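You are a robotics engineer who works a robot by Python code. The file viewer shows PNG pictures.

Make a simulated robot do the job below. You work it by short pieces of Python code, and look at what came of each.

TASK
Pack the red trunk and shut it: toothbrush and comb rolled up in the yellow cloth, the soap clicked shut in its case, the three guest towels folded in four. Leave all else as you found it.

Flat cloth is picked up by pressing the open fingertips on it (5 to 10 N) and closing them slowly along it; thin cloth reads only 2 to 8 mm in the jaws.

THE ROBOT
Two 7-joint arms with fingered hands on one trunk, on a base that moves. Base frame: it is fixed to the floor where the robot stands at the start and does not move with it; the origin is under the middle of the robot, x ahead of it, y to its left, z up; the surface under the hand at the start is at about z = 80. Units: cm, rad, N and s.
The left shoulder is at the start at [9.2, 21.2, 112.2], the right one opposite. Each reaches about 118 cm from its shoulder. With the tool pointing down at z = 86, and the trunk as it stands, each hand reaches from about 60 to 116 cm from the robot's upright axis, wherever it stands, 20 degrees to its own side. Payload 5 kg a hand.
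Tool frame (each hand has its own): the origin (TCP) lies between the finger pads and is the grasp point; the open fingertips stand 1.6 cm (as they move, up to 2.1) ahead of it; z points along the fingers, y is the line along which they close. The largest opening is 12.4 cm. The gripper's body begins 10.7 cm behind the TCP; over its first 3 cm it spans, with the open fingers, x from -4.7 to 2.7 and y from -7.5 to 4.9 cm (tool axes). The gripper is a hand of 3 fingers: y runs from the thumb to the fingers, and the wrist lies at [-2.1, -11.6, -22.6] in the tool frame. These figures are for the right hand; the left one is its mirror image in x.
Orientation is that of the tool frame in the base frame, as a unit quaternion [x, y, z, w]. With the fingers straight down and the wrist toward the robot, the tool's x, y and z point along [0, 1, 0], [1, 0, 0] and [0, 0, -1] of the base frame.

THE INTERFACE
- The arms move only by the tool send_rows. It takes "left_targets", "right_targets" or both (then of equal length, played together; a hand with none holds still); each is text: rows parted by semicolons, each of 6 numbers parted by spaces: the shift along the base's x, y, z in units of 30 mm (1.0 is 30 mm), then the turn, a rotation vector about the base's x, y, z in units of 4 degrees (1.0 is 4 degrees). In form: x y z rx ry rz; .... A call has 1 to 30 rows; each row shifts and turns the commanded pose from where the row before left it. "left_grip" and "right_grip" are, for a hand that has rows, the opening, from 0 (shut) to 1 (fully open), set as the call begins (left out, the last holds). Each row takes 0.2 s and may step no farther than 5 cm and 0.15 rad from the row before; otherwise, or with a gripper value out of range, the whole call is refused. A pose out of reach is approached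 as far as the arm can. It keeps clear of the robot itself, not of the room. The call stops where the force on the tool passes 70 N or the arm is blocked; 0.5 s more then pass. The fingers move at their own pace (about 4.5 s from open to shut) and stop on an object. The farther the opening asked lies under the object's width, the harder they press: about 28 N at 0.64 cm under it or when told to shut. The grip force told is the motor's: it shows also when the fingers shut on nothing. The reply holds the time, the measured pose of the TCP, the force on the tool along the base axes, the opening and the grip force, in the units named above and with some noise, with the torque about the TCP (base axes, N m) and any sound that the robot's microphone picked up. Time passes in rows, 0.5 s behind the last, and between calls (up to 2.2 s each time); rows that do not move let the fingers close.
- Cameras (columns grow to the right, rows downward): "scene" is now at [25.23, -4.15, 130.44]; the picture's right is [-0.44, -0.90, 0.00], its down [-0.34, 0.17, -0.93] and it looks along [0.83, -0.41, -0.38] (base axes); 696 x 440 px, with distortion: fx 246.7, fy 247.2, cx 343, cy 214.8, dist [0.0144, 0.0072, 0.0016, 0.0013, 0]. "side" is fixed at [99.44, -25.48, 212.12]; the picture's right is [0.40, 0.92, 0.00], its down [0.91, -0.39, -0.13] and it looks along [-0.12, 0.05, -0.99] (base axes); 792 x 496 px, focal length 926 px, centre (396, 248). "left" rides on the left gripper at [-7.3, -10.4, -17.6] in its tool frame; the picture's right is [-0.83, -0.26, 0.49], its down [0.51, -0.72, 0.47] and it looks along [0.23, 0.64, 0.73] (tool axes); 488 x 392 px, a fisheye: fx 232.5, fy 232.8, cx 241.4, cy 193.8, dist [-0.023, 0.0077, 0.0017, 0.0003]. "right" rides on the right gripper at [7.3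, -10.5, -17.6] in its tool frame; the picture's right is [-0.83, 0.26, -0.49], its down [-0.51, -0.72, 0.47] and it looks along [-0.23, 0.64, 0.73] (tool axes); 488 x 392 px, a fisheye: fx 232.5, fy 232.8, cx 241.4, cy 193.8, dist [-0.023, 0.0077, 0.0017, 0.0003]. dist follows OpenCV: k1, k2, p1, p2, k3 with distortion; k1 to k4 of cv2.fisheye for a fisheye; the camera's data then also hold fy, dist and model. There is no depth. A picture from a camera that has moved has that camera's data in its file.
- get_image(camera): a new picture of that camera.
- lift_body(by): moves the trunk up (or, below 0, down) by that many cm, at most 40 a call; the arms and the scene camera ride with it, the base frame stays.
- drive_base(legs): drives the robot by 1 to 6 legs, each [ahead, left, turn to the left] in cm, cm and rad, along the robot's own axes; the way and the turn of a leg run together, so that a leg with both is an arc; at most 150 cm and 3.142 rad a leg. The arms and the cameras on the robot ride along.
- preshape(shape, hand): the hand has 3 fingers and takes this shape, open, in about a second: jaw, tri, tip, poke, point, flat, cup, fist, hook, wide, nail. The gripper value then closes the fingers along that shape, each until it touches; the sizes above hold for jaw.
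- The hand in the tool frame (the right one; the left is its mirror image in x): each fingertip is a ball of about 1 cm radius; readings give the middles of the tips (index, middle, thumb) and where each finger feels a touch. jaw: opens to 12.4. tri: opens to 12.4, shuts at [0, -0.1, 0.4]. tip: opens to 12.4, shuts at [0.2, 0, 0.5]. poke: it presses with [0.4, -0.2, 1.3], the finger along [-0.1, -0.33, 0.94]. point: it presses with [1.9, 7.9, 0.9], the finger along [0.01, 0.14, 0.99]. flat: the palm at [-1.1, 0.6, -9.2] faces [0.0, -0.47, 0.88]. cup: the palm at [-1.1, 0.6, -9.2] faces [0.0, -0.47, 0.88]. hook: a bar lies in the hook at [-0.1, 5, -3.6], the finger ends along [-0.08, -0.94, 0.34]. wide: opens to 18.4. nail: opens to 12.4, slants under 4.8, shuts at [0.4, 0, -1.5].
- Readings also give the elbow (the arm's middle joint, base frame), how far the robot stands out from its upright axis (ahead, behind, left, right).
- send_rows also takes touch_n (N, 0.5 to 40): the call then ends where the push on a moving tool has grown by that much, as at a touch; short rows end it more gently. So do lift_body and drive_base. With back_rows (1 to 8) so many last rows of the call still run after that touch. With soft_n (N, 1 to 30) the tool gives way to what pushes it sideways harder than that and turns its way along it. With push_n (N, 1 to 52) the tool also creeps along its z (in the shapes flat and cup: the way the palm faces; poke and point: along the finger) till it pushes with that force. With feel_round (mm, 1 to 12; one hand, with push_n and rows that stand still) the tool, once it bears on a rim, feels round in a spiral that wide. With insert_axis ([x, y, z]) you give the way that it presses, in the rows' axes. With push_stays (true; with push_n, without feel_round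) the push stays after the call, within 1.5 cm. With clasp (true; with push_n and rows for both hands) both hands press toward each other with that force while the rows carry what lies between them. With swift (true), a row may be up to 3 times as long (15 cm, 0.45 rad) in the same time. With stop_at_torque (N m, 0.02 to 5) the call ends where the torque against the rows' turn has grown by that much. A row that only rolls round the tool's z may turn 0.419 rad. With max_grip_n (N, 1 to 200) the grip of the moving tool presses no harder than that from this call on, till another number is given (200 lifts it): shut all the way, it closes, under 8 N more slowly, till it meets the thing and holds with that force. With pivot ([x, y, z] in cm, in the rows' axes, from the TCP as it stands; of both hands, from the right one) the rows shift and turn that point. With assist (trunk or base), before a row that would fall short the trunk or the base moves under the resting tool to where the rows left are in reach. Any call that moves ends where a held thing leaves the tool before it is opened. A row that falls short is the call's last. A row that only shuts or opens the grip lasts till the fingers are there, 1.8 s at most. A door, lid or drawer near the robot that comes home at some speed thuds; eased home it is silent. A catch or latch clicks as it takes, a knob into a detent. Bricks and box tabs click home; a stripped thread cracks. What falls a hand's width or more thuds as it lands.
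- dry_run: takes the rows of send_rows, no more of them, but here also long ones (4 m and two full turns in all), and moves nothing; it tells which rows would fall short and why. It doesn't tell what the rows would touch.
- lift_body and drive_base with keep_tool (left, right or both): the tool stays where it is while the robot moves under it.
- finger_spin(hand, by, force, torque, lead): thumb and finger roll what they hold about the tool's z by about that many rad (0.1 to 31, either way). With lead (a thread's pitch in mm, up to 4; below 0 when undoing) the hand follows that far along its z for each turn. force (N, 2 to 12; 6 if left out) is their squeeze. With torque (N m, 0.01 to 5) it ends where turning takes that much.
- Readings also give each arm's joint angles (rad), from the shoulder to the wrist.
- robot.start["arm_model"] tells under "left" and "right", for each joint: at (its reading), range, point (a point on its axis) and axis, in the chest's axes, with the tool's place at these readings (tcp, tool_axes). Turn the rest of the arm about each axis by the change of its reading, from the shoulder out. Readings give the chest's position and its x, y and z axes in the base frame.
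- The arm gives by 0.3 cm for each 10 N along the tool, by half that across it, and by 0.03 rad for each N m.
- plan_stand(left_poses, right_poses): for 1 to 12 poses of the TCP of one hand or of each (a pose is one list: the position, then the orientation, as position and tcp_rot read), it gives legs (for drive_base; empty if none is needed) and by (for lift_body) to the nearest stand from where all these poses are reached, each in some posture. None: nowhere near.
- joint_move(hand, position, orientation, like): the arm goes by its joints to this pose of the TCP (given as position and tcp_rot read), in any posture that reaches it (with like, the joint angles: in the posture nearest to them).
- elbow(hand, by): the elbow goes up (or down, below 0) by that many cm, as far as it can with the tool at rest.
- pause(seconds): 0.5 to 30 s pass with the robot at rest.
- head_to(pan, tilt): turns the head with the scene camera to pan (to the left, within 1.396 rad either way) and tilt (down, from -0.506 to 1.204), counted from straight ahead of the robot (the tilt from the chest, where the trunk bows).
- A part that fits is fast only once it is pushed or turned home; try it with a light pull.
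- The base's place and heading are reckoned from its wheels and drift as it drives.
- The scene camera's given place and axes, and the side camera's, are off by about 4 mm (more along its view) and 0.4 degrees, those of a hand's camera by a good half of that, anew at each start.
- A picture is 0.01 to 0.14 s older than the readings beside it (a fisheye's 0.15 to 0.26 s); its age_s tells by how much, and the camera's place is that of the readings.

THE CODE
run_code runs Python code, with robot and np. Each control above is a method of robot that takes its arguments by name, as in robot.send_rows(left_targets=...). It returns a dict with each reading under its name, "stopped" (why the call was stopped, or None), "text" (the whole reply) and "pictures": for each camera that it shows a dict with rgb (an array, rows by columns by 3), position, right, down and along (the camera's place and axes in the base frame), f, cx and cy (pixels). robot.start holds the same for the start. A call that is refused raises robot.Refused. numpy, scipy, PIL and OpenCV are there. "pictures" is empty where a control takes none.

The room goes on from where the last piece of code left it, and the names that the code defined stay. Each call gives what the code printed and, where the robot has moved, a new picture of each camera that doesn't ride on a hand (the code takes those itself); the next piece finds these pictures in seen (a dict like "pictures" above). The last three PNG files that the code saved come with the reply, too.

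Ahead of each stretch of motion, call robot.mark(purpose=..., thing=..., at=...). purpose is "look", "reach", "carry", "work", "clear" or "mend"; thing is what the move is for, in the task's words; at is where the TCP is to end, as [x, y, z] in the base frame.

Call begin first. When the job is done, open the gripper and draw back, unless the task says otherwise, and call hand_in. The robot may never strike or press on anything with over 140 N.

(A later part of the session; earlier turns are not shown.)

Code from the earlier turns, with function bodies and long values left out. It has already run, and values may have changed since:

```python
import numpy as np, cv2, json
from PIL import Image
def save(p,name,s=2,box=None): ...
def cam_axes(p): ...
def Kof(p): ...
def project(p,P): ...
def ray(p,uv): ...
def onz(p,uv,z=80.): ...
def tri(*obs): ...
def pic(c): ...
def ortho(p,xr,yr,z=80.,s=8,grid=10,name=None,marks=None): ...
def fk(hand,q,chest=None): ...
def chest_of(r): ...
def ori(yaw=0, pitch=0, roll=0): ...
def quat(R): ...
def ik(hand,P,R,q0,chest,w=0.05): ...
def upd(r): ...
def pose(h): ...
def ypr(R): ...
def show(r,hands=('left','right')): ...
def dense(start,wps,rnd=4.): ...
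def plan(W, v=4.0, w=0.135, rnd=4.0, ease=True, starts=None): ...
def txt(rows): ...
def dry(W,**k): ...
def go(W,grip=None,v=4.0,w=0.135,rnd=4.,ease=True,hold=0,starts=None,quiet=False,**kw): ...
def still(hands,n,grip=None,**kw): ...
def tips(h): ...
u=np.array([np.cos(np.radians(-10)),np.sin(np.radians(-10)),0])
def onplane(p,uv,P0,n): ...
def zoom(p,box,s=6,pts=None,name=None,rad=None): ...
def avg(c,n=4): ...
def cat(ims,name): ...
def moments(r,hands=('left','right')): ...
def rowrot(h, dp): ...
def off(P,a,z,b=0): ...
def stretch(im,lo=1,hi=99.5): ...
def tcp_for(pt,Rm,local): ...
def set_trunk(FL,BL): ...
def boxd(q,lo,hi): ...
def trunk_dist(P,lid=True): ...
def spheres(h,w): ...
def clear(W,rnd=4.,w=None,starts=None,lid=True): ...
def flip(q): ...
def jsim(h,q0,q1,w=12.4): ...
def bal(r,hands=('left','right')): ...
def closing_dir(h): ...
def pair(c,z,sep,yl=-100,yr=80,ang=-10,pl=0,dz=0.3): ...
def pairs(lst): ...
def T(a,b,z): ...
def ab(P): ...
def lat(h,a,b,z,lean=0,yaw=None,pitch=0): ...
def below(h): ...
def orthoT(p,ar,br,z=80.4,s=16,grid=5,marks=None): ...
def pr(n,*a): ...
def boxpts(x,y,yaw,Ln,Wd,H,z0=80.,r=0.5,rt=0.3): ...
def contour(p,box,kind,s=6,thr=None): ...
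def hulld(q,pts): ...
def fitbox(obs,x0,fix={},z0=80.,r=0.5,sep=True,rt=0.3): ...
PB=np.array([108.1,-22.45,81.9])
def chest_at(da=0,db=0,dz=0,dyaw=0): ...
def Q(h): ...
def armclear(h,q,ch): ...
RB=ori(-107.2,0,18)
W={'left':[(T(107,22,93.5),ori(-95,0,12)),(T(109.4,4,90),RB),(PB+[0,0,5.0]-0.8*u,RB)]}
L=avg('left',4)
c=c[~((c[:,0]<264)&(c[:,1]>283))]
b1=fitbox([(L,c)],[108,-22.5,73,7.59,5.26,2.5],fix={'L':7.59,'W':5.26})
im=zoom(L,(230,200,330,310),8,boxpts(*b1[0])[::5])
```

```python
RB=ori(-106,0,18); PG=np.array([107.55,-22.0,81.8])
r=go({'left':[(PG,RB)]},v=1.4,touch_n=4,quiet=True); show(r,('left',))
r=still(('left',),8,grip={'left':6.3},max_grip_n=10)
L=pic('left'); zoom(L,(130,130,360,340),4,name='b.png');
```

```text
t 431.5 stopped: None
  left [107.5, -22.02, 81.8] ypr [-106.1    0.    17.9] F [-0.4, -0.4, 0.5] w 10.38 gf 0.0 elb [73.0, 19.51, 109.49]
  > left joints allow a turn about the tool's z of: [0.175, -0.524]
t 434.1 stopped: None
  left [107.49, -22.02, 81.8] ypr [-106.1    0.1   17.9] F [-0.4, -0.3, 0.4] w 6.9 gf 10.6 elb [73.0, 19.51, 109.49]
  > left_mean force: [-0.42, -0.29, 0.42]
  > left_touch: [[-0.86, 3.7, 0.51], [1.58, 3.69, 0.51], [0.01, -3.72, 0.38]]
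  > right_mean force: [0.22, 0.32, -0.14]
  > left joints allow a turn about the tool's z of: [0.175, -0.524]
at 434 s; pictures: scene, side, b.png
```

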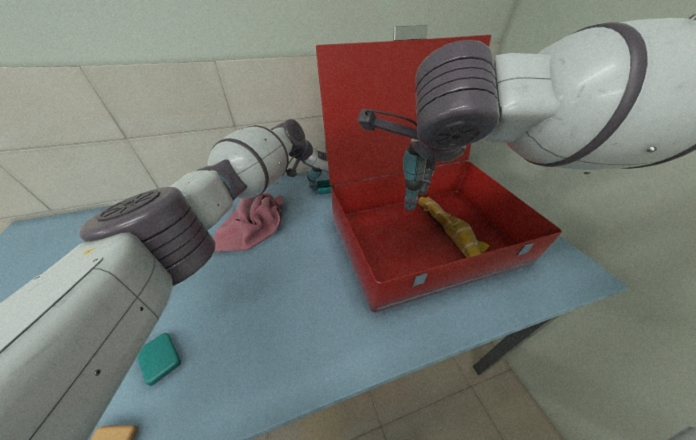

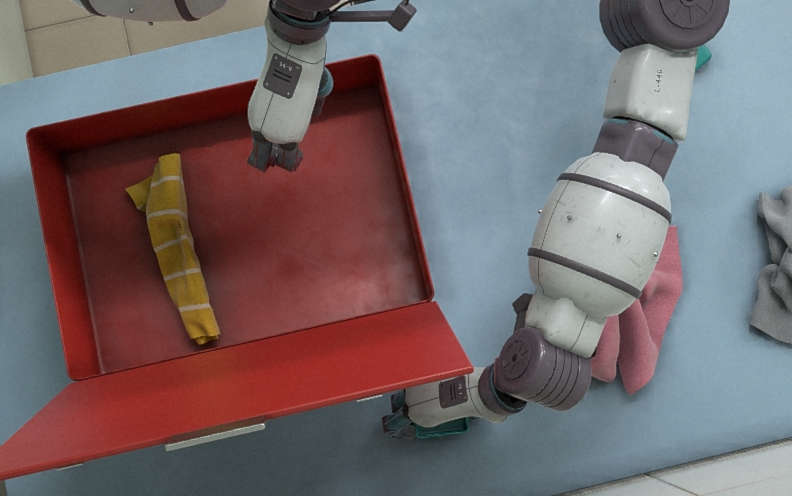

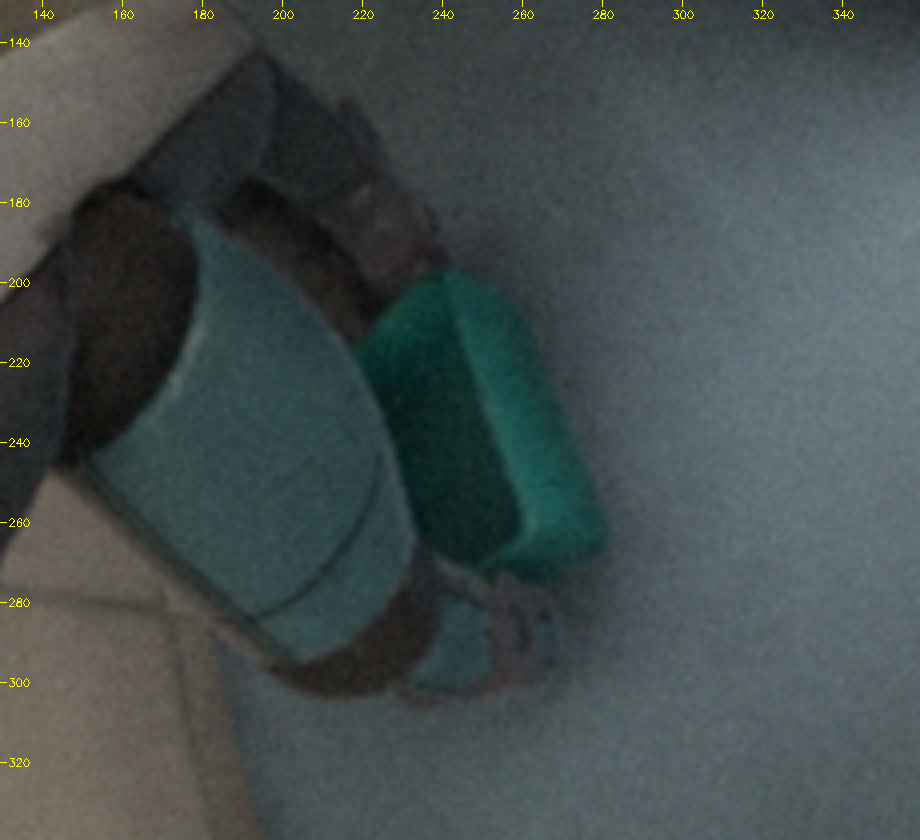

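```python
robot.mark(purpose='carry',thing='soap case',at=list(T(72,26,81.8)))
R2=ori(-100,0,18)
W={'left':[(PG+[0,0,7]-0.5*u,RB),(T(109,10,92),RB),(T(102,24,94),R2),(T(86.5,26,92),R2)]}
print(clear(W,w=7.4))
r=go(W,v=3.8,quiet=True); show(r,('left',))
r=show(robot.drive_base(legs=[[-14,0,0]])); print(r['robot x, y, heading'])
r=upd(robot.head_to(pan=0.3,tilt=0.75))
P=pose('left')[0]; print(ab(P))
r=go({'left':[(T(72,26,83),R2)]},v=3,quiet=True)
r=go({'left':[(T(72,26,81.6),R2)]},v=0.5,touch_n=2)
```

```text
{'left': (2.6, 9, 0.0)}
t 437.5 stopped: None
  left [89.73, 10.64, 91.95] ypr [-100.1   -0.2   18.4] F [-0.4, 0.0, 0.2] w 6.9 gf 9.9 elb [66.3, 62.09, 114.21]
  > left_touch: [[-0.87, 3.71, 0.52], [1.62, 3.72, 0.47], [-0.05, -3.67, 0.38]]
  > left joints allow a turn about the tool's z of: [2.793, -2.269]
t 439.5 stopped: None
  left [76.04, 12.76, 91.92] ypr [-99.8  -0.2  18.1] F [-0.2, -0.4, -0.2] w 6.9 gf 10.2 elb [52.4, 64.2, 114.2]
  right [55.14, -22.11, 104.13] ypr [-49.5   0.3  -0.2] F [0.2, 0.5, -0.2] w 3.89 gf 0.1 elb [22.88, -52.31, 124.39]
  > left_touch: [[-0.98, 3.7, 0.48], [1.62, 3.74, 0.47], [0.06, -3.74, 0.42]]
[3.63, 15.54, -0.139]
[72.6 25.8]
t 444.1 stopped: stopped in row 5 (left hand): the force on the tool changed by as much as was asked; the commanded pose now lies on the row's line, as far along as the tool got
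  left [75.42, 13.04, 81.78] ypr [-100.    -0.    17.7] F [-0.2, 0.1, 0.6] w 6.99 gf 10.4 elb [51.61, 63.79, 109.59]
  > left_touch: [[-0.88, 3.7, 0.5], [1.55, 3.65, 0.55], [0.07, -3.72, 0.41]]
  > left joints allow a turn about the tool's z of: [2.967, -2.443]
  > stopped in row 5 (left hand): the force on the tool changed by as much as was asked; the commanded pose now lies on the row's line, as far along as the tool got
at 444 s; pictures: scene, side
```

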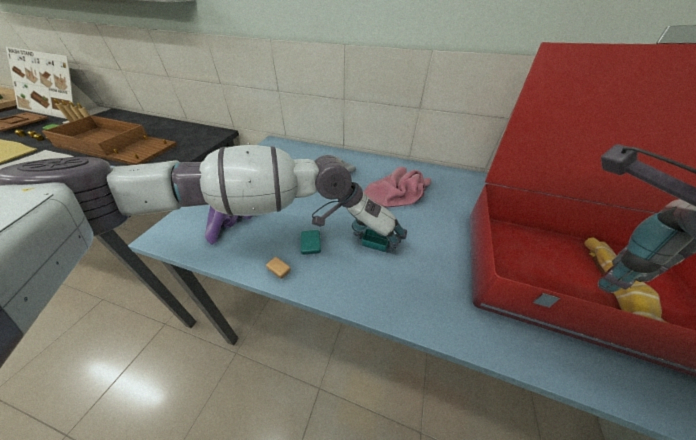

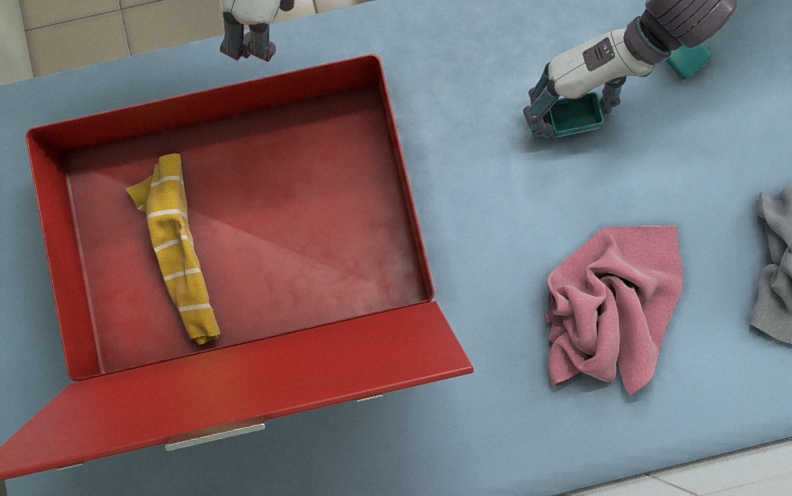

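```python
robot.mark(purpose='clear',thing='soap case',at=list(T(70.5,26,88)))
r=still(('left',),2,grip={'left':8.8})
robot.mark(purpose='reach',thing='soap',at=[62.3,37.9,81.9])
RS=ori(-28.6,0,0)
W={'left':[(T(70.8,26,88),R2),(T(60,42,89),ori(-50,0,5)),(np.array([62.3,37.9,86.5]),RS)]}
rr_=dry(W)
```

```text
t 445.6 stopped: None
  left [75.43, 13.03, 81.75] ypr [-100.    -0.    17.7] F [-0.3, -0.1, 0.1] w 8.93 gf 0.0 elb [51.61, 63.79, 109.59]
  > left_mean force: [-0.29, -0.04, 0.42]
  > right_mean force: [0.11, 0.21, -0.31]
  > left joints allow a turn about the tool's z of: [2.967, -2.443]
13 rows: every row is in reach
left fingertips at the last pose, as now bent (base frame): [[66.6, 34.7, 86.0], [67.8, 36.7, 86.0], [57.5, 40.5, 86.1]]
at 446 s; pictures: scene, side
```

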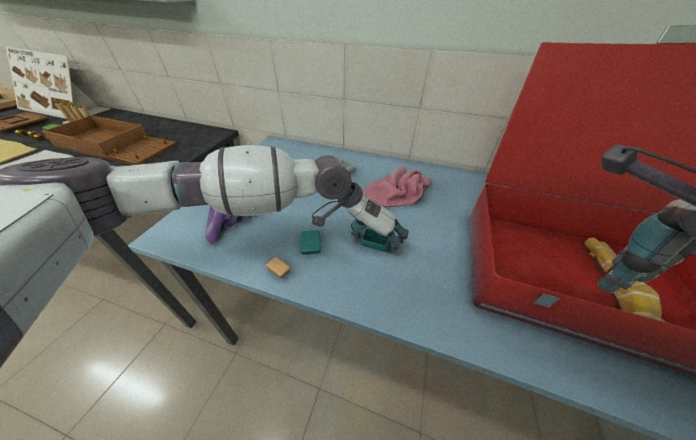

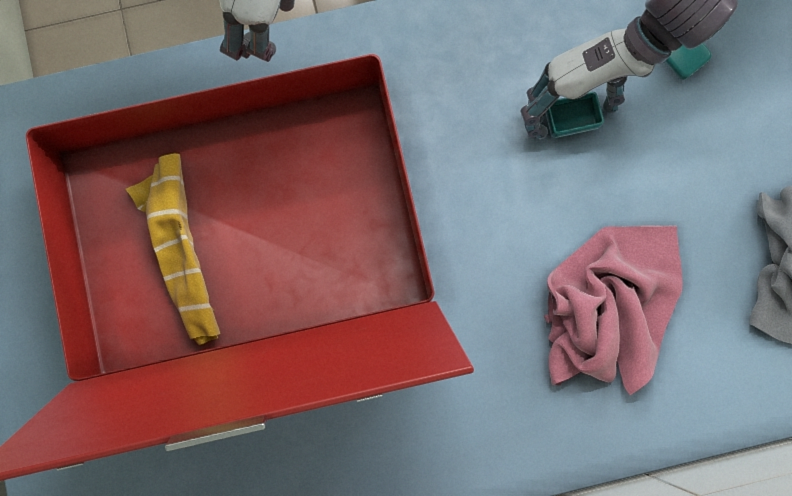

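```python
r=go({'left':[(T(71.2,26,85.3),R2)]},v=2.5,quiet=True)
W={'left':[(T(70,28,88.5),ori(-95,0,15)),(T(60,42,89),ori(-50,0,5)),(np.array([62.3,37.9,86.0]),RS)]}
r=go(W,grip={'left':6.0},v=3.5)
L=avg('left',3); S=avg('side',3); C=avg('scene',3)
Image.fromarray(cv2.resize(L['rgb'],None,fx=2.2,fy=2.2)).save('b.png')
```

```text
t 449.5 stopped: None
  left [62.33, 37.84, 85.97] ypr [-28.8  -0.2  -0. ] F [-0.4, -0.1, 0.4] w 6.03 gf 0.1 elb [28.69, 81.1, 117.5]
  > left joints allow a turn about the tool's z of: [3.84, -2.094]
at 450 s; pictures: scene, side, b.png
```

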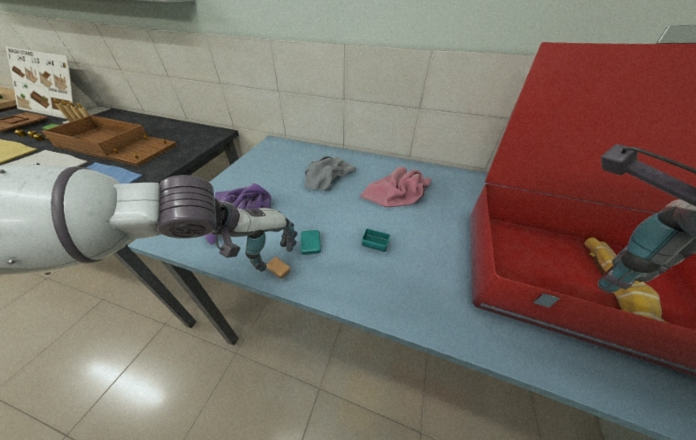

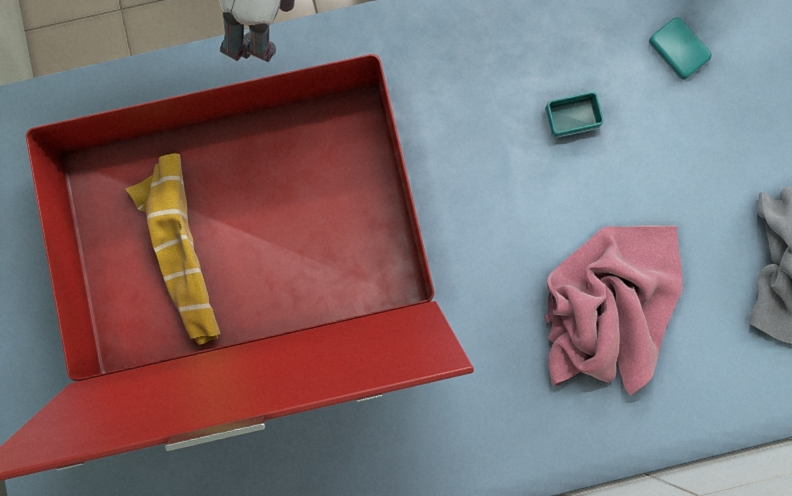

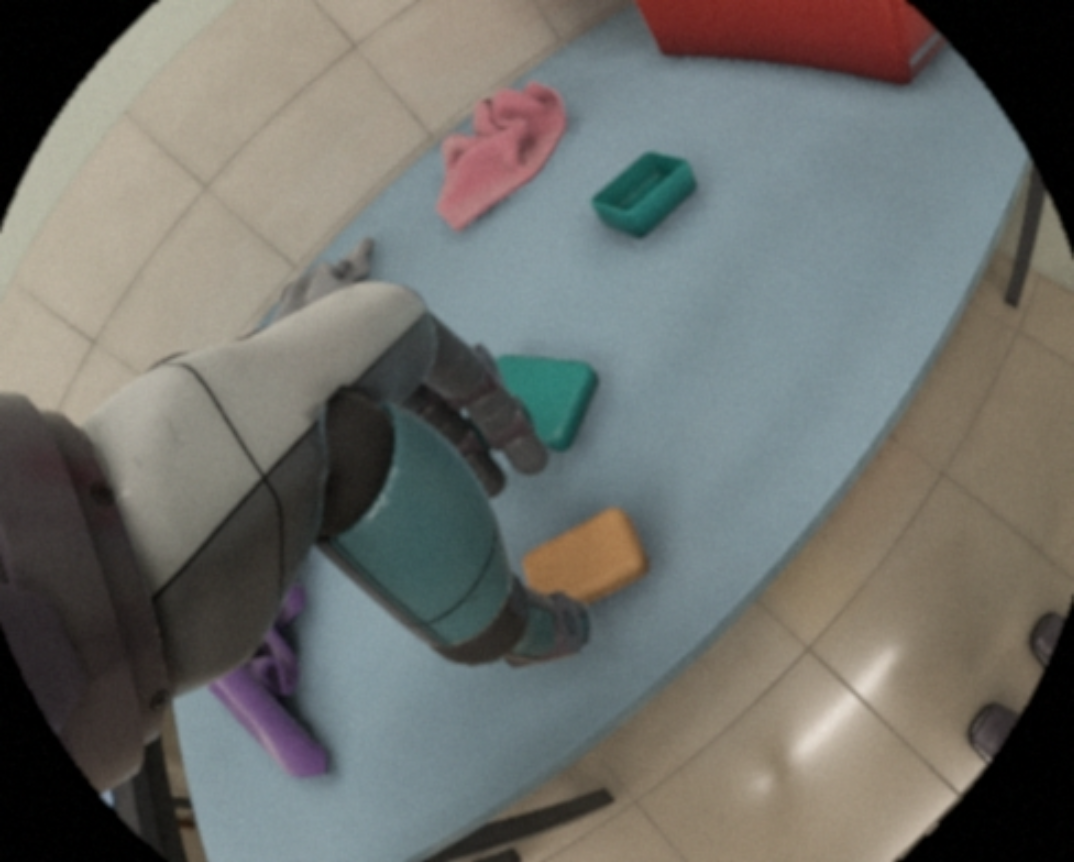

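```python
c=contour(L,(230,222,304,282),'or'); c=c[~((c[:,1]>263)&(c[:,0]<270))]
soap=fitbox([(L,c)],[62.3,37.9,61,5.82,3.59,2.0],fix={'H':2.0})
cb=fitbox([(L,contour(L,(262,62,324,114),'teal')),(S,contour(S,(538,86,612,146),'teal')),(C,contour(C,(354,222,398,258),'teal'))],[75.5,13,80,7.42,5.1,2.5])
```

```text
{'x': 61.99, 'y': 37.75, 'yaw': 61.78, 'L': 5.87, 'W': 3.58, 'H': 2.0} offs [[0.0, 0.0]] cost 0.049
{'x': 75.43, 'y': 13.09, 'yaw': 79.49, 'L': 7.34, 'W': 5.05, 'H': 2.92} offs [[0.0, 0.0], [0.74, -0.38], [0.28, 0.17]] cost 0.452
at 450 s; pictures: none, as the robot has not moved
```

```python
RS=ori(-28.2); PS=np.array([62.0,37.75,81.85])
r=go({'left':[(PS,RS)]},v=1.6,quiet=True)
r=still(('left',),6,grip={'left':2.6},max_grip_n=10)
robot.mark(purpose='carry',thing='soap',at=[75.45,13.05,84.3])
R3=ori(-10.3)
r=go({'left':[(PS+[0,0,6],RS),(np.array([75.45,13.05,88.5]),R3),(np.array([75.45,13.05,86.0]),R3)]},v=3.5,rnd=3)
L=avg('left',3); S=avg('side',3); C=avg('scene',3)
cat([zoom(L,(180,170,340,330),5),zoom(C,(340,200,420,270),9)],'b.png')
```

```text
t 453.1 stopped: None
  left [61.98, 37.73, 81.82] ypr [-28.2  -0.1  -0.1] F [-0.7, -0.2, 0.6] w 3.25 gf 9.8 elb [29.4, 80.79, 116.31]
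  > left_mean force: [-0.65, -0.17, 0.56]
  > left_touch: [[-0.91, 1.76, 0.52], [1.68, 1.8, 0.49], [-0.01, -1.9, 0.22]]
  > right_mean force: [0.11, 0.16, -0.18]
  > left joints allow a turn about the tool's z of: [3.84, -2.094]
t 456.0 stopped: None
  left [75.46, 13.09, 86.03] ypr [-10.1   0.2   0.1] F [-0.1, -0.3, 0.0] w 3.25 gf 10.0 elb [53.79, 60.2, 108.6]
  > left_touch: [[-0.91, 1.77, 0.56], [1.64, 1.67, 0.5], [-0.1, -1.89, 0.29]]
  > left joints allow a turn about the tool's z of: [4.014, -1.745]
at 456 s; pictures: scene, side, b.png
```

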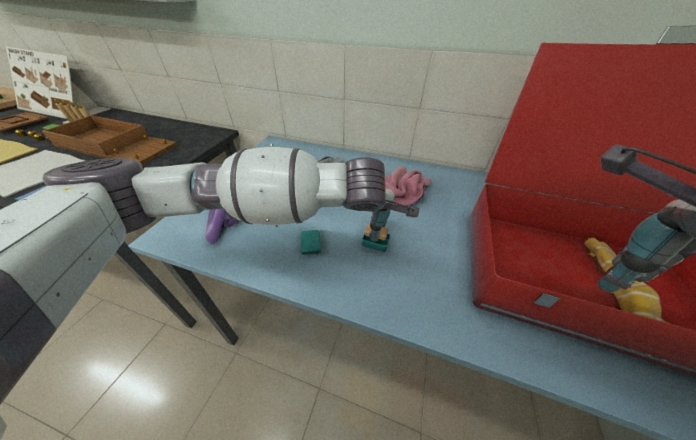

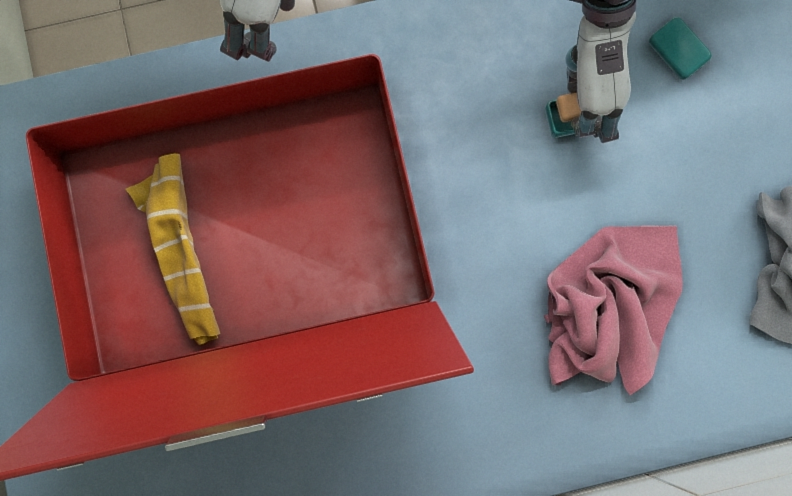

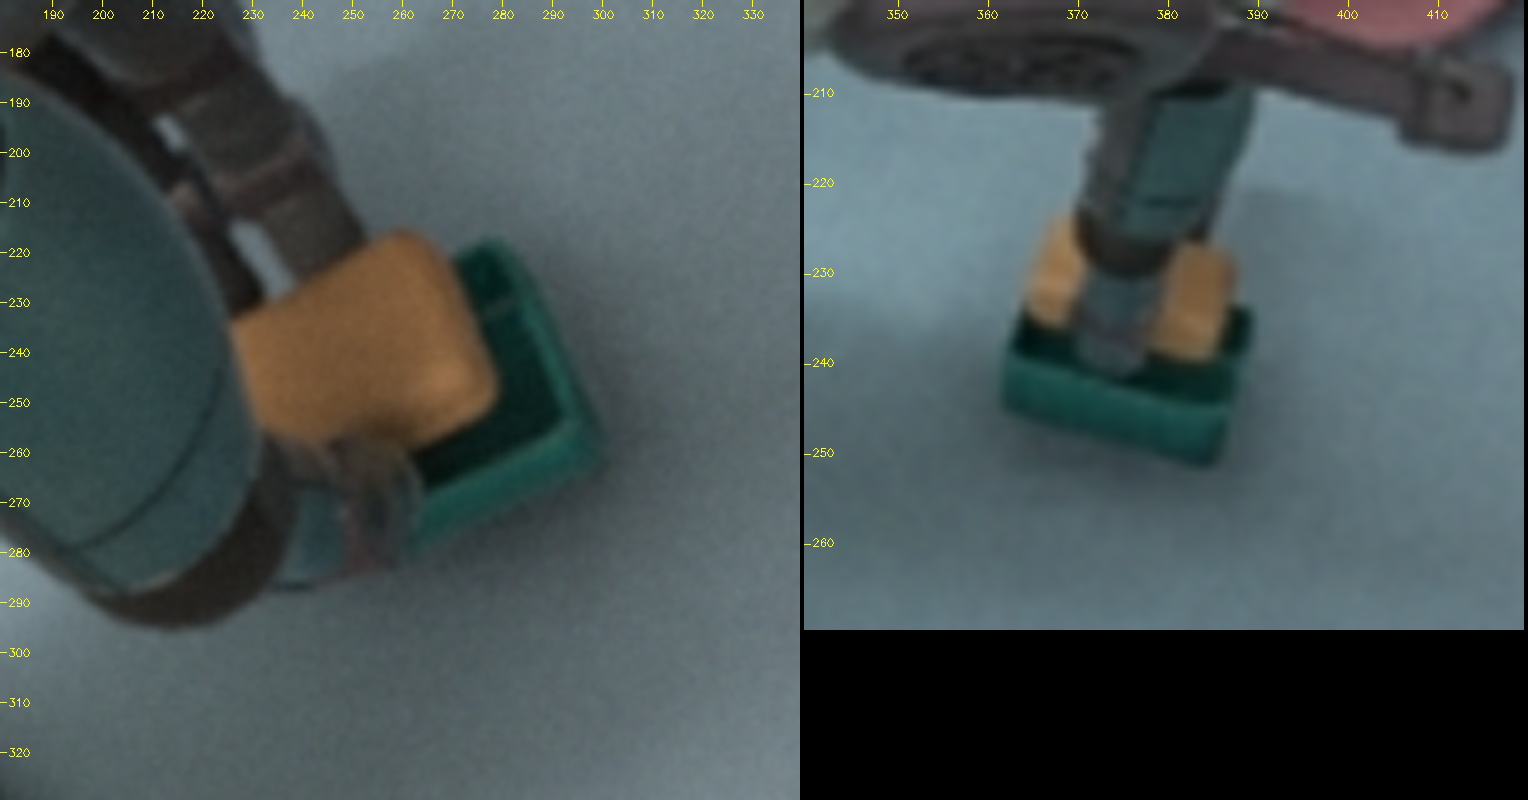

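```python
def wire(im,p,box,s,x,y,yaw,Ln,Wd,zs,col=(255,0,255)):
    c,sn=np.cos(np.radians(yaw)),np.sin(np.radians(yaw))
    for z in zs:
        P=np.array([[x+a*c-b*sn,y+a*sn+b*c,z] for a,b in ((-Ln/2,-Wd/2),(Ln/2,-Wd/2),(Ln/2,Wd/2),(-Ln/2,Wd/2))])
        q=((project(p,P)-np.array(box[:2])+.5)*s).round().astype(np.int32); cv2.polylines(im,[q],True,col,1)
    return im
P=pose('left')[0]; box=(200,190,320,310)
im=zoom(L,box,7); wire(im,L,box,7,75.45,13.05,79.7,7.4,5.1,(80,82.8)); wire(im,L,box,7,P[0],P[1],79.8,5.87,3.6,(P[2]-1.85,P[2]+.15),(0,255,255))
Image.fromarray(im).save('b.png')
```

```text
at 456 s; pictures: b.png
```

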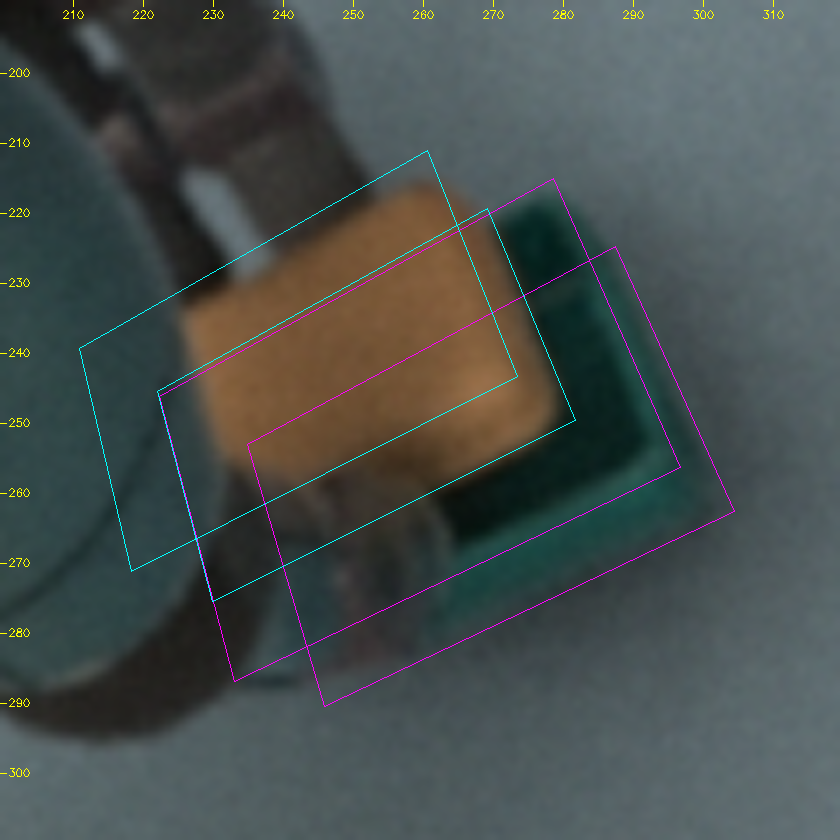

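```python
r=go({'left':[(np.array([75.52,13.1,83.6]),R3)]},v=0.45,touch_n=2,quiet=True); show(r,('left',))
robot.mark(purpose='clear',thing='soap',at=list(T(80,62,98)))
r=still(('left',),2,grip={'left':4.6})
L=pic('left'); zoom(L,(180,170,340,330),5,name='b.png');
```

```text
t 458.0 stopped: stopped in row 8 (left hand): the force on the tool changed by as much as was asked; the commanded pose now lies on the row's line, as far along as the tool got
  left [75.48, 13.0, 84.23] ypr [-10.1   0.2  -0.1] F [-0.4, -0.4, 0.6] w 3.19 gf 10.1 elb [53.61, 60.12, 107.5]
  > left_touch: [[-0.91, 1.82, 0.64], [1.56, 1.7, 0.43], [-0.07, -1.97, 0.37]]
  > left joints allow a turn about the tool's z of: [4.014, -1.745]
  > stopped in row 8 (left hand): the force on the tool changed by as much as was asked; the commanded pose now lies on the row's line, as far along as the tool got
t 458.0 stopped: stopped in row 8 (left hand): the force on the tool changed by as much as was asked; the commanded pose now lies on the row's line, as far along as the tool got
  left [75.48, 13.0, 84.23] ypr [-10.1   0.2  -0.1] F [-0.4, -0.4, 0.6] w 3.19 gf 10.1 elb [53.61, 60.12, 107.5]
  > left_touch: [[-0.91, 1.82, 0.64], [1.56, 1.7, 0.43], [-0.07, -1.97, 0.37]]
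  > left joints allow a turn about the tool's z of: [4.014, -1.745]
  > stopped in row 8 (left hand): the force on the tool changed by as much as was asked; the commanded pose now lies on the row's line, as far along as the tool got
t 459.7 stopped: None
  left [75.5, 13.0, 84.22] ypr [-10.1   0.2   0. ] F [-0.4, -0.5, 0.4] w 4.67 gf 0.1 elb [53.61, 60.12, 107.5]
  > left_mean force: [-0.42, -0.4, 0.45]
  > right_mean force: [0.12, 0.14, -0.13]
  > left joints allow a turn about the tool's z of: [4.014, -1.745]
at 460 s; pictures: scene, side, b.png
```

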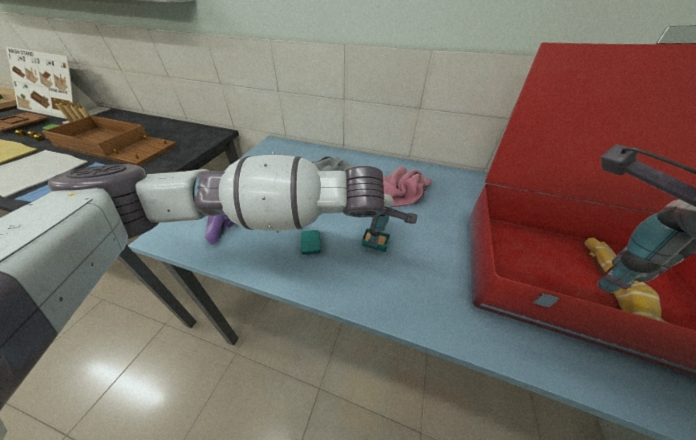

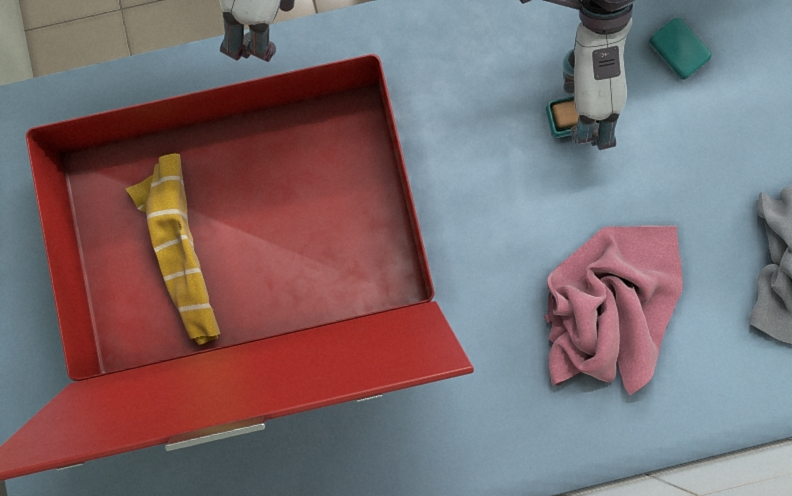

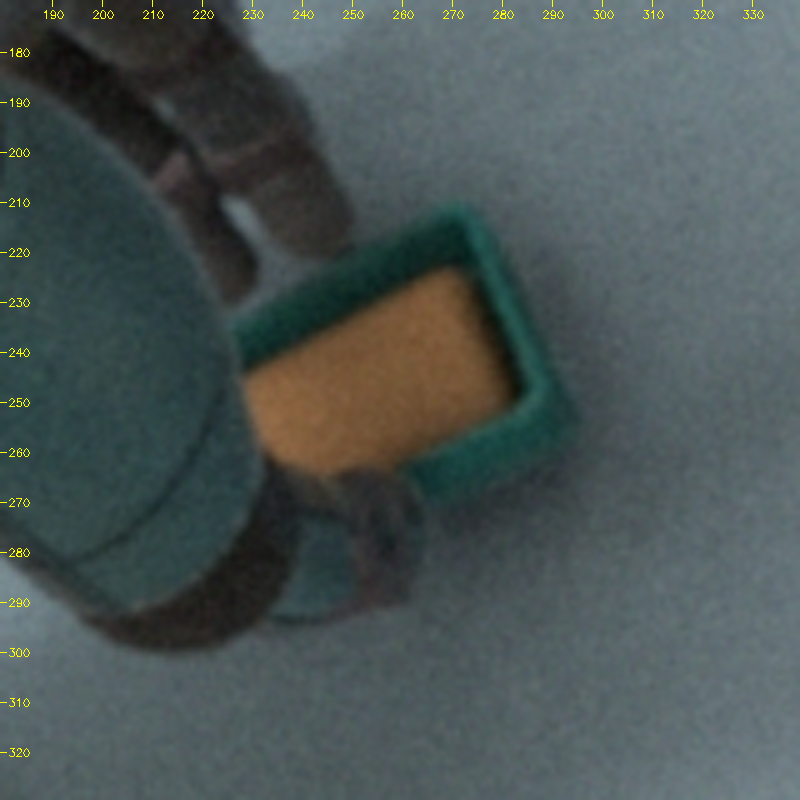

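```python
robot.mark(purpose='reach',thing='soap case lid',at=[72.6,32.3,81.8])
RL=ori(16)
W={'left':[(np.array([75.5,13.5,91]),R3),(T(80,52,98),ori(-40)),(T(82,70,100),ori(-55)),(T(82,72,100),ori(-55))],
   'right':[(np.array([56,-21,104]),ori(-45)),(T(61,8,100),ori(-15)),(np.array([71.5,27,91]),ori(12)),(np.array([72.6,32.3,86]),RL)]}
print(clear(W,w=10)); rr_=dry(W)
```

```text
{'left': (5.1, 9, 0.0), 'right': (6.7, 1, 1.8)}
20 rows: every row is in reach
left fingertips at the last pose, as now bent (base frame): [[94.4, 53.6, 99.5], [96.3, 54.9, 99.5], [91.3, 59.5, 99.7]]
right fingertips at the last pose, as now bent (base frame): [[75.3, 34.0, 85.5], [75.9, 31.5, 85.5], [69.7, 31.4, 85.7]]
at 460 s; pictures: scene, side
```

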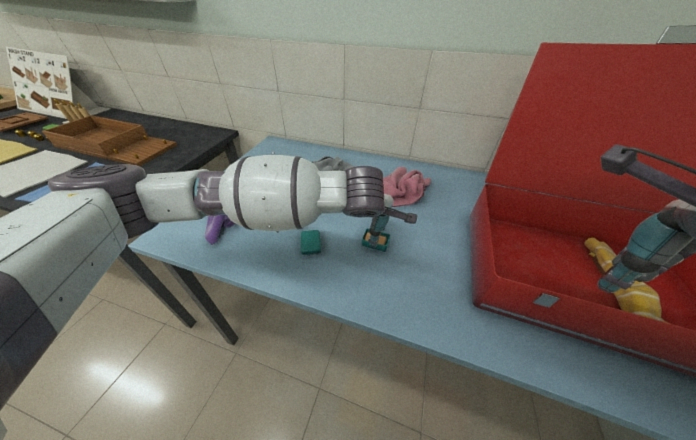

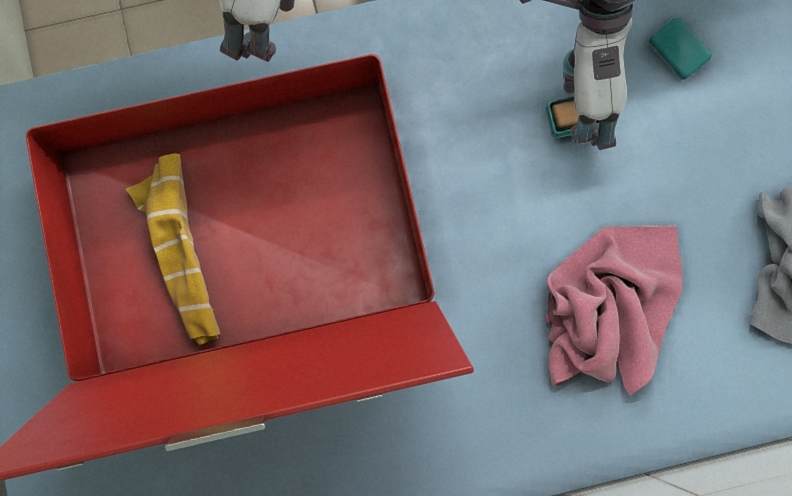

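```python
r=go(W,grip={'right':10.6},v=4)
Rr=avg('right',4); L=avg('left',3); S=avg('side',3); C=avg('scene',3)
cat([zoom(Rr,(150,170,310,330),5),cv2.resize(L['rgb'],None,fx=2,fy=2)],'b.png')
```

```text
t 464.2 stopped: None
  left [93.26, 56.72, 99.98] ypr [-55.   -0.1  -0.1] F [-0.6, -0.3, 0.2] w 4.7 gf 0.0 elb [44.79, 72.41, 116.7]
  right [72.61, 32.32, 85.99] ypr [16.1  0.   0.2] F [0.2, 0.1, -0.1] w 10.79 gf 0.1 elb [55.61, -16.18, 115.78]
  > left joints allow a turn about the tool's z of: [1.047, -3.84]
  > right joints allow a turn about the tool's z of: [1.92, -3.84]
at 464 s; pictures: scene, side, b.png
```

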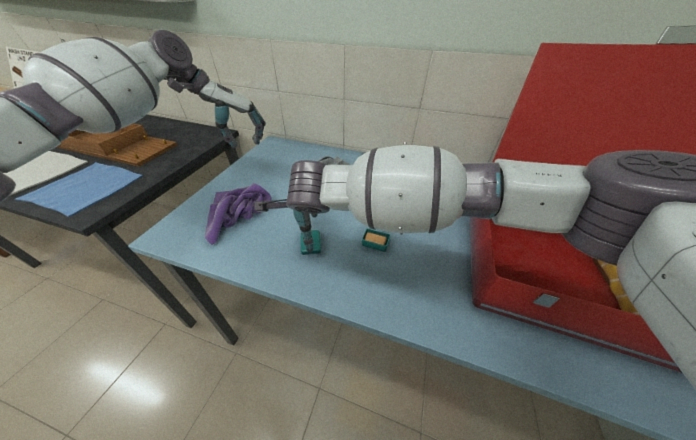

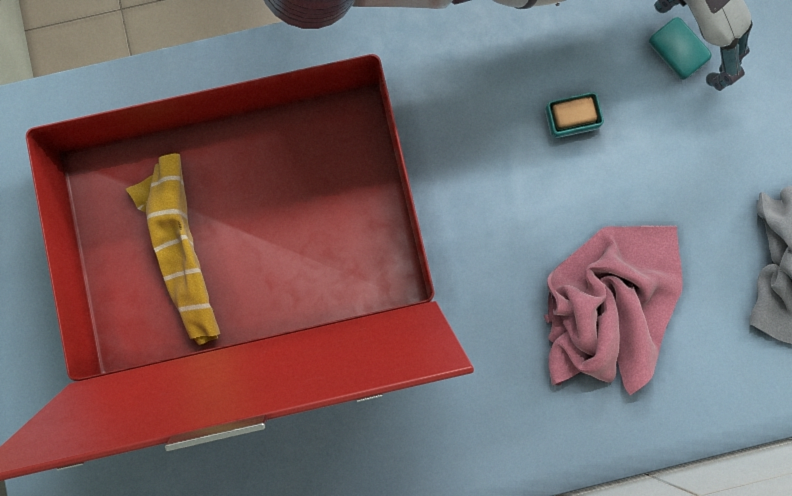

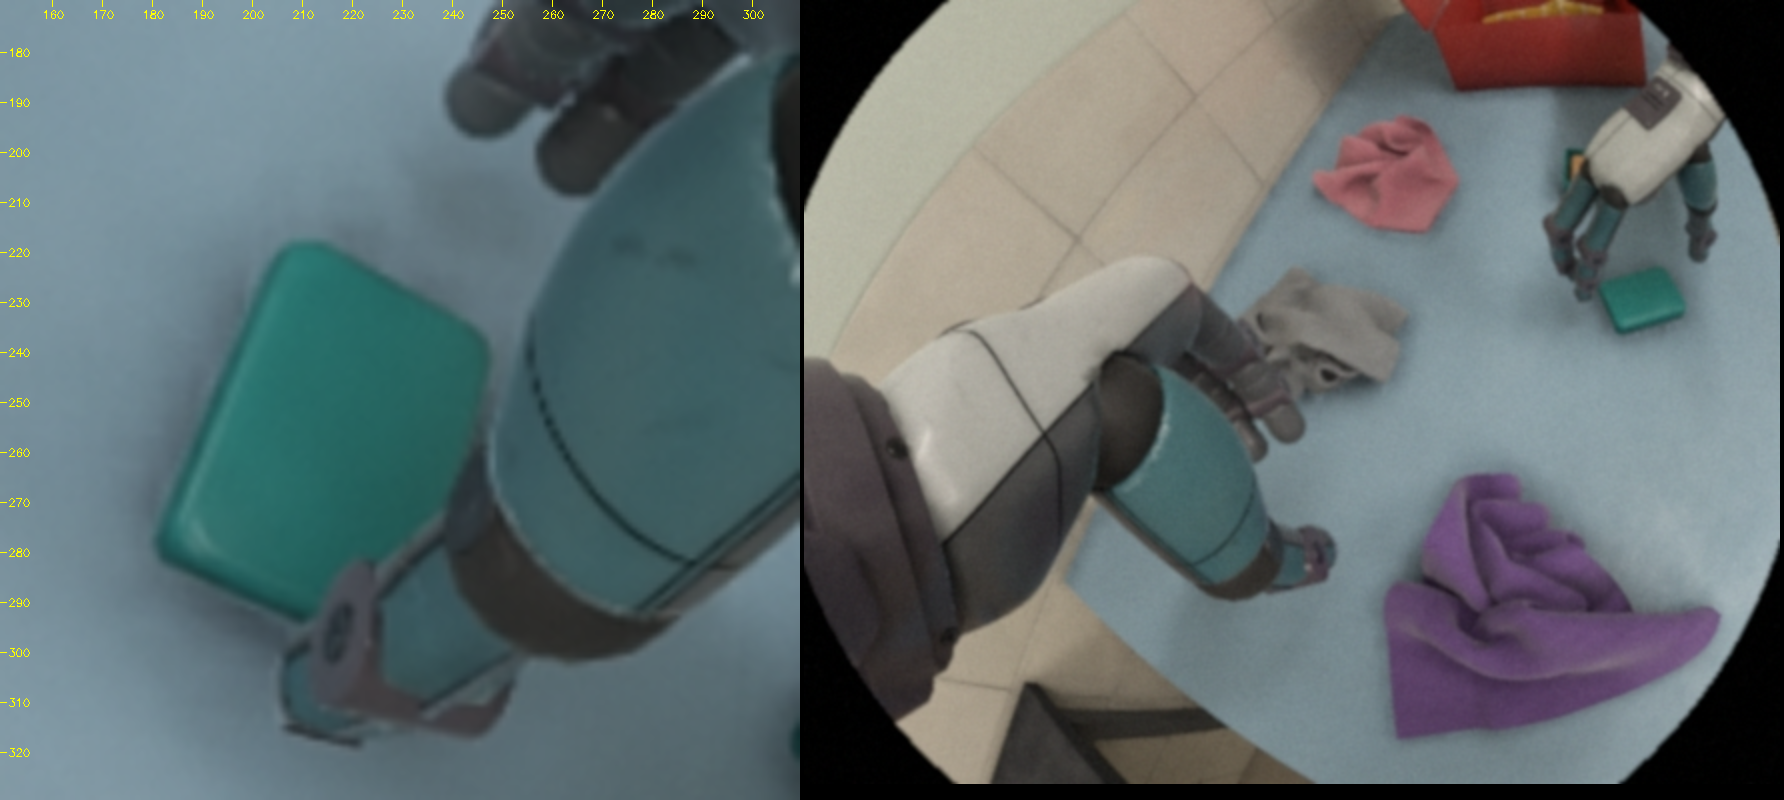

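```python
c=contour(Rr,(172,208,256,302),'teal',thr=0.25); keep=~((c[:,0]>208)&(c[:,1]>256)); c=c[keep]
f1=fitbox([(Rr,c)],[72.6,32.3,16,8.1,5.7,1.7],r=0.7)
f2=fitbox([(Rr,c)],[72.6,32.3,16,8.1,5.7,1.7],r=0.7,fix={'H':1.6})
box=(165,200,265,310); im=zoom(Rr,box,8); a=f1[0]; wire(im,Rr,box,8,a[0],a[1],a[2],a[3],a[4],(80,80+a[5]))
for q in c: cv2.circle(im,(int((q[0]-box[0]+.5)*8),int((q[1]-box[1]+.5)*8)),1,(255,255,0),-1)
Image.fromarray(im).save('a.png')
```

```text
{'x': 72.19, 'y': 32.57, 'yaw': 16.45, 'L': 7.99, 'W': 5.56, 'H': 1.64} offs [[0.0, 0.0]] cost 0.027
{'x': 72.21, 'y': 32.56, 'yaw': 16.43, 'L': 8.01, 'W': 5.57, 'H': 1.6} offs [[0.0, 0.0]] cost 0.027
at 464 s; pictures: a.png
```

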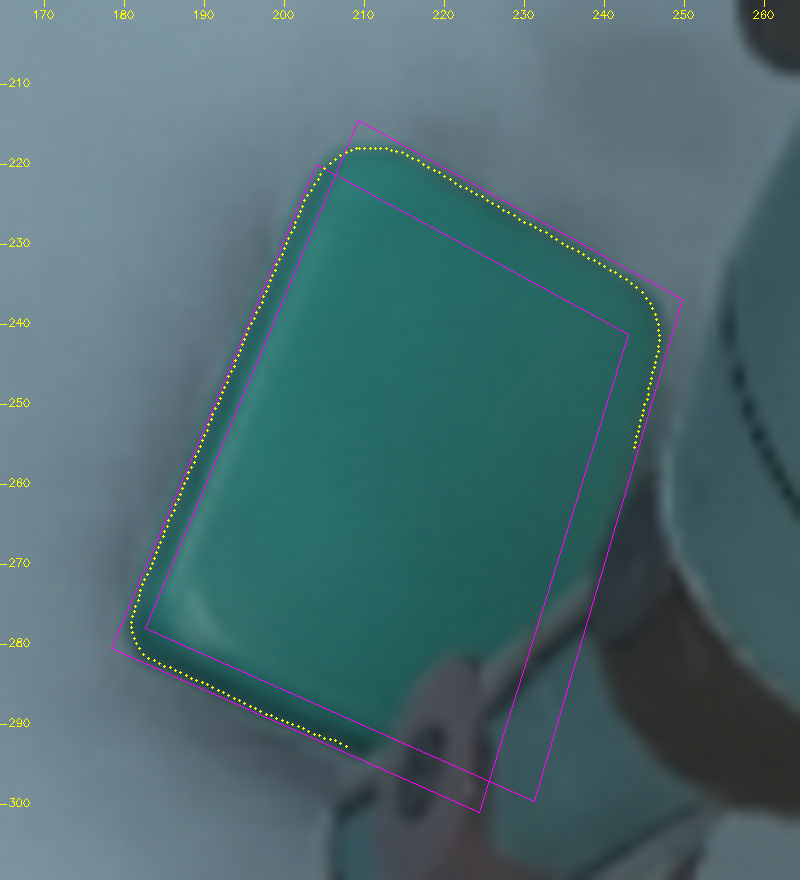

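```python
RL=ori(16.4,0.8); PL=np.array([72.15,32.7,81.55])
r=go({'right':[(PL+[0,0,0.9],RL)]},grip={'right':9.2},v=1.6,quiet=True)
r=go({'right':[(PL,RL)]},v=0.3,touch_n=1.5,quiet=True)
r=still(('right',),5,grip={'right':7.0},max_grip_n=18)
Rr=avg('right',2); zoom(Rr,(150,150,310,330),5,name='b.png');
```

```text
t 467.0 stopped: stopped in row 5 (right hand): the force on the tool changed by as much as was asked; the commanded pose now lies on the row's line, as far along as the tool got
  right [72.2, 32.69, 81.76] ypr [16.5  1.1  0.2] F [0.0, 0.1, 0.0] w 9.28 gf 0.0 elb [55.28, -15.81, 113.2]
  > right joints allow a turn about the tool's z of: [1.92, -3.84]
  > stopped in row 5 (right hand): the force on the tool changed by as much as was asked; the commanded pose now lies on the row's line, as far along as the tool got
t 468.7 stopped: None
  right [72.19, 32.68, 81.78] ypr [16.5  1.   0.2] F [-0.2, -0.2, 0.9] w 7.51 gf 18.3 elb [55.28, -15.81, 113.2]
  > left_mean force: [-0.75, -0.21, 0.25]
  > right_mean force: [-0.25, 0.01, 0.76]
  > right_touch: [[0.85, 3.98, 0.43], [-1.57, 4.11, 0.45], [-0.06, -4.33, 0.41]]
  > right joints allow a turn about the tool's z of: [1.92, -3.84]
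at 469 s; pictures: scene, side, b.png
```

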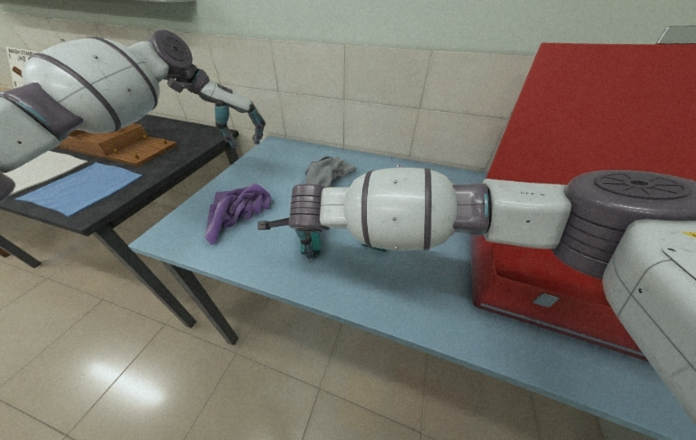

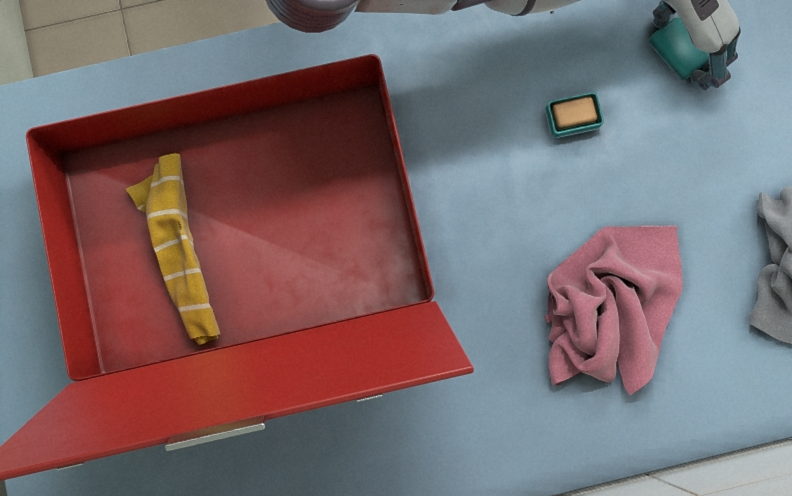

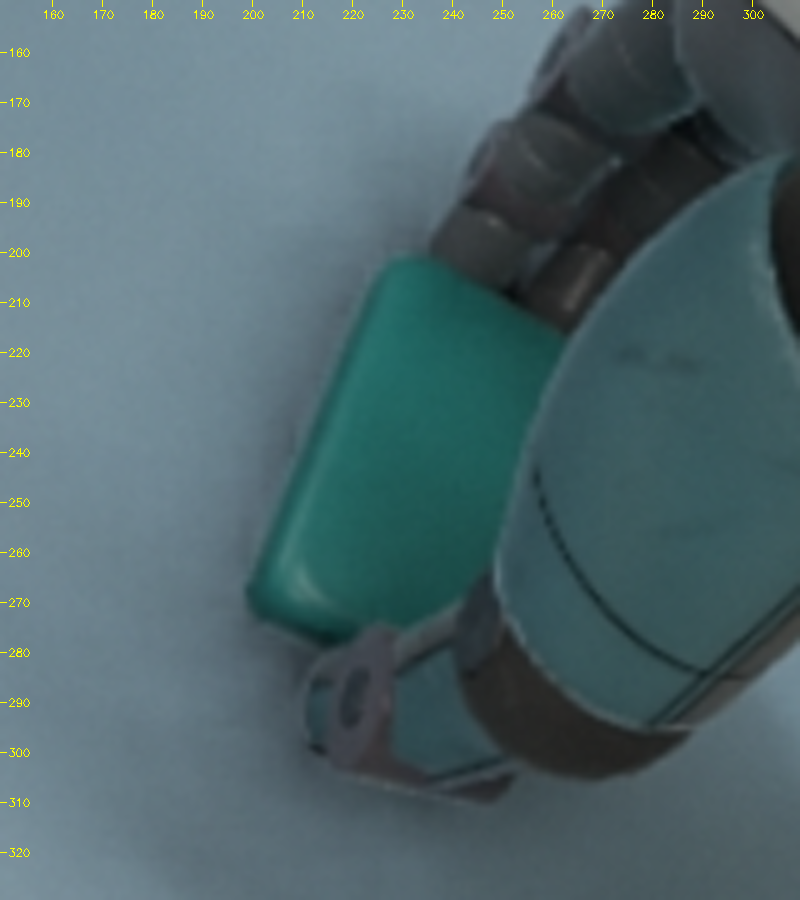

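```python
c=contour(Rr,(190,190,272,286),'teal',thr=0.25)
keep=((c[:,0]<226)&(c[:,1]<275)&(c[:,0]<214+ (275-c[:,1])*0.25))|((c[:,1]<214)&(c[:,0]<259)); c=c[keep]
fl=fitbox([(Rr,c)],[72.2,32.6,16.4,8.0,5.57,1.6],r=0.7,fix={'L':8.0,'W':5.57,'H':1.6})[0]
p,Rm=pose('right'); LID_local=Rm.T@(np.array([fl[0],fl[1],80.0])-p); LID_dyaw=fl[2]-ypr(Rm)[0]; print(LID_local,LID_dyaw)
robot.mark(purpose='carry',thing='soap case lid',at=[75.2,13.5,83.5])
R4=ori(79.7,1.0)
W={'right':[(p+[0,0,6.5],Rm),(np.array([77.5,15.5,89.5]),R4)]}
print(clear(W,w=8))
r=go(W,v=3.5,rnd=3)
Rr=avg('right',4); zoom(Rr,(150,150,310,330),5,name='b.png');
```

```text
{'x': 72.37, 'y': 32.56, 'yaw': 16.05, 'L': 8.0, 'W': 5.57, 'H': 1.6} offs [[0.0, 0.0]] cost 0.084
[-0.173  0.11   1.782] -0.44852673487852
{'right': (2.6, 9, 0.0)}
t 471.6 stopped: None
  right [77.51, 15.53, 89.48] ypr [79.6  1.3 -0.2] F [-0.2, -0.1, -0.3] w 7.42 gf 18.1 elb [49.9, -31.1, 116.89]
  > right_touch: [[0.85, 3.99, 0.5], [-1.55, 4.03, 0.58], [-0.09, -4.24, 0.28]]
  > right joints allow a turn about the tool's z of: [3.142, -2.618]
at 472 s; pictures: scene, side, b.png
```

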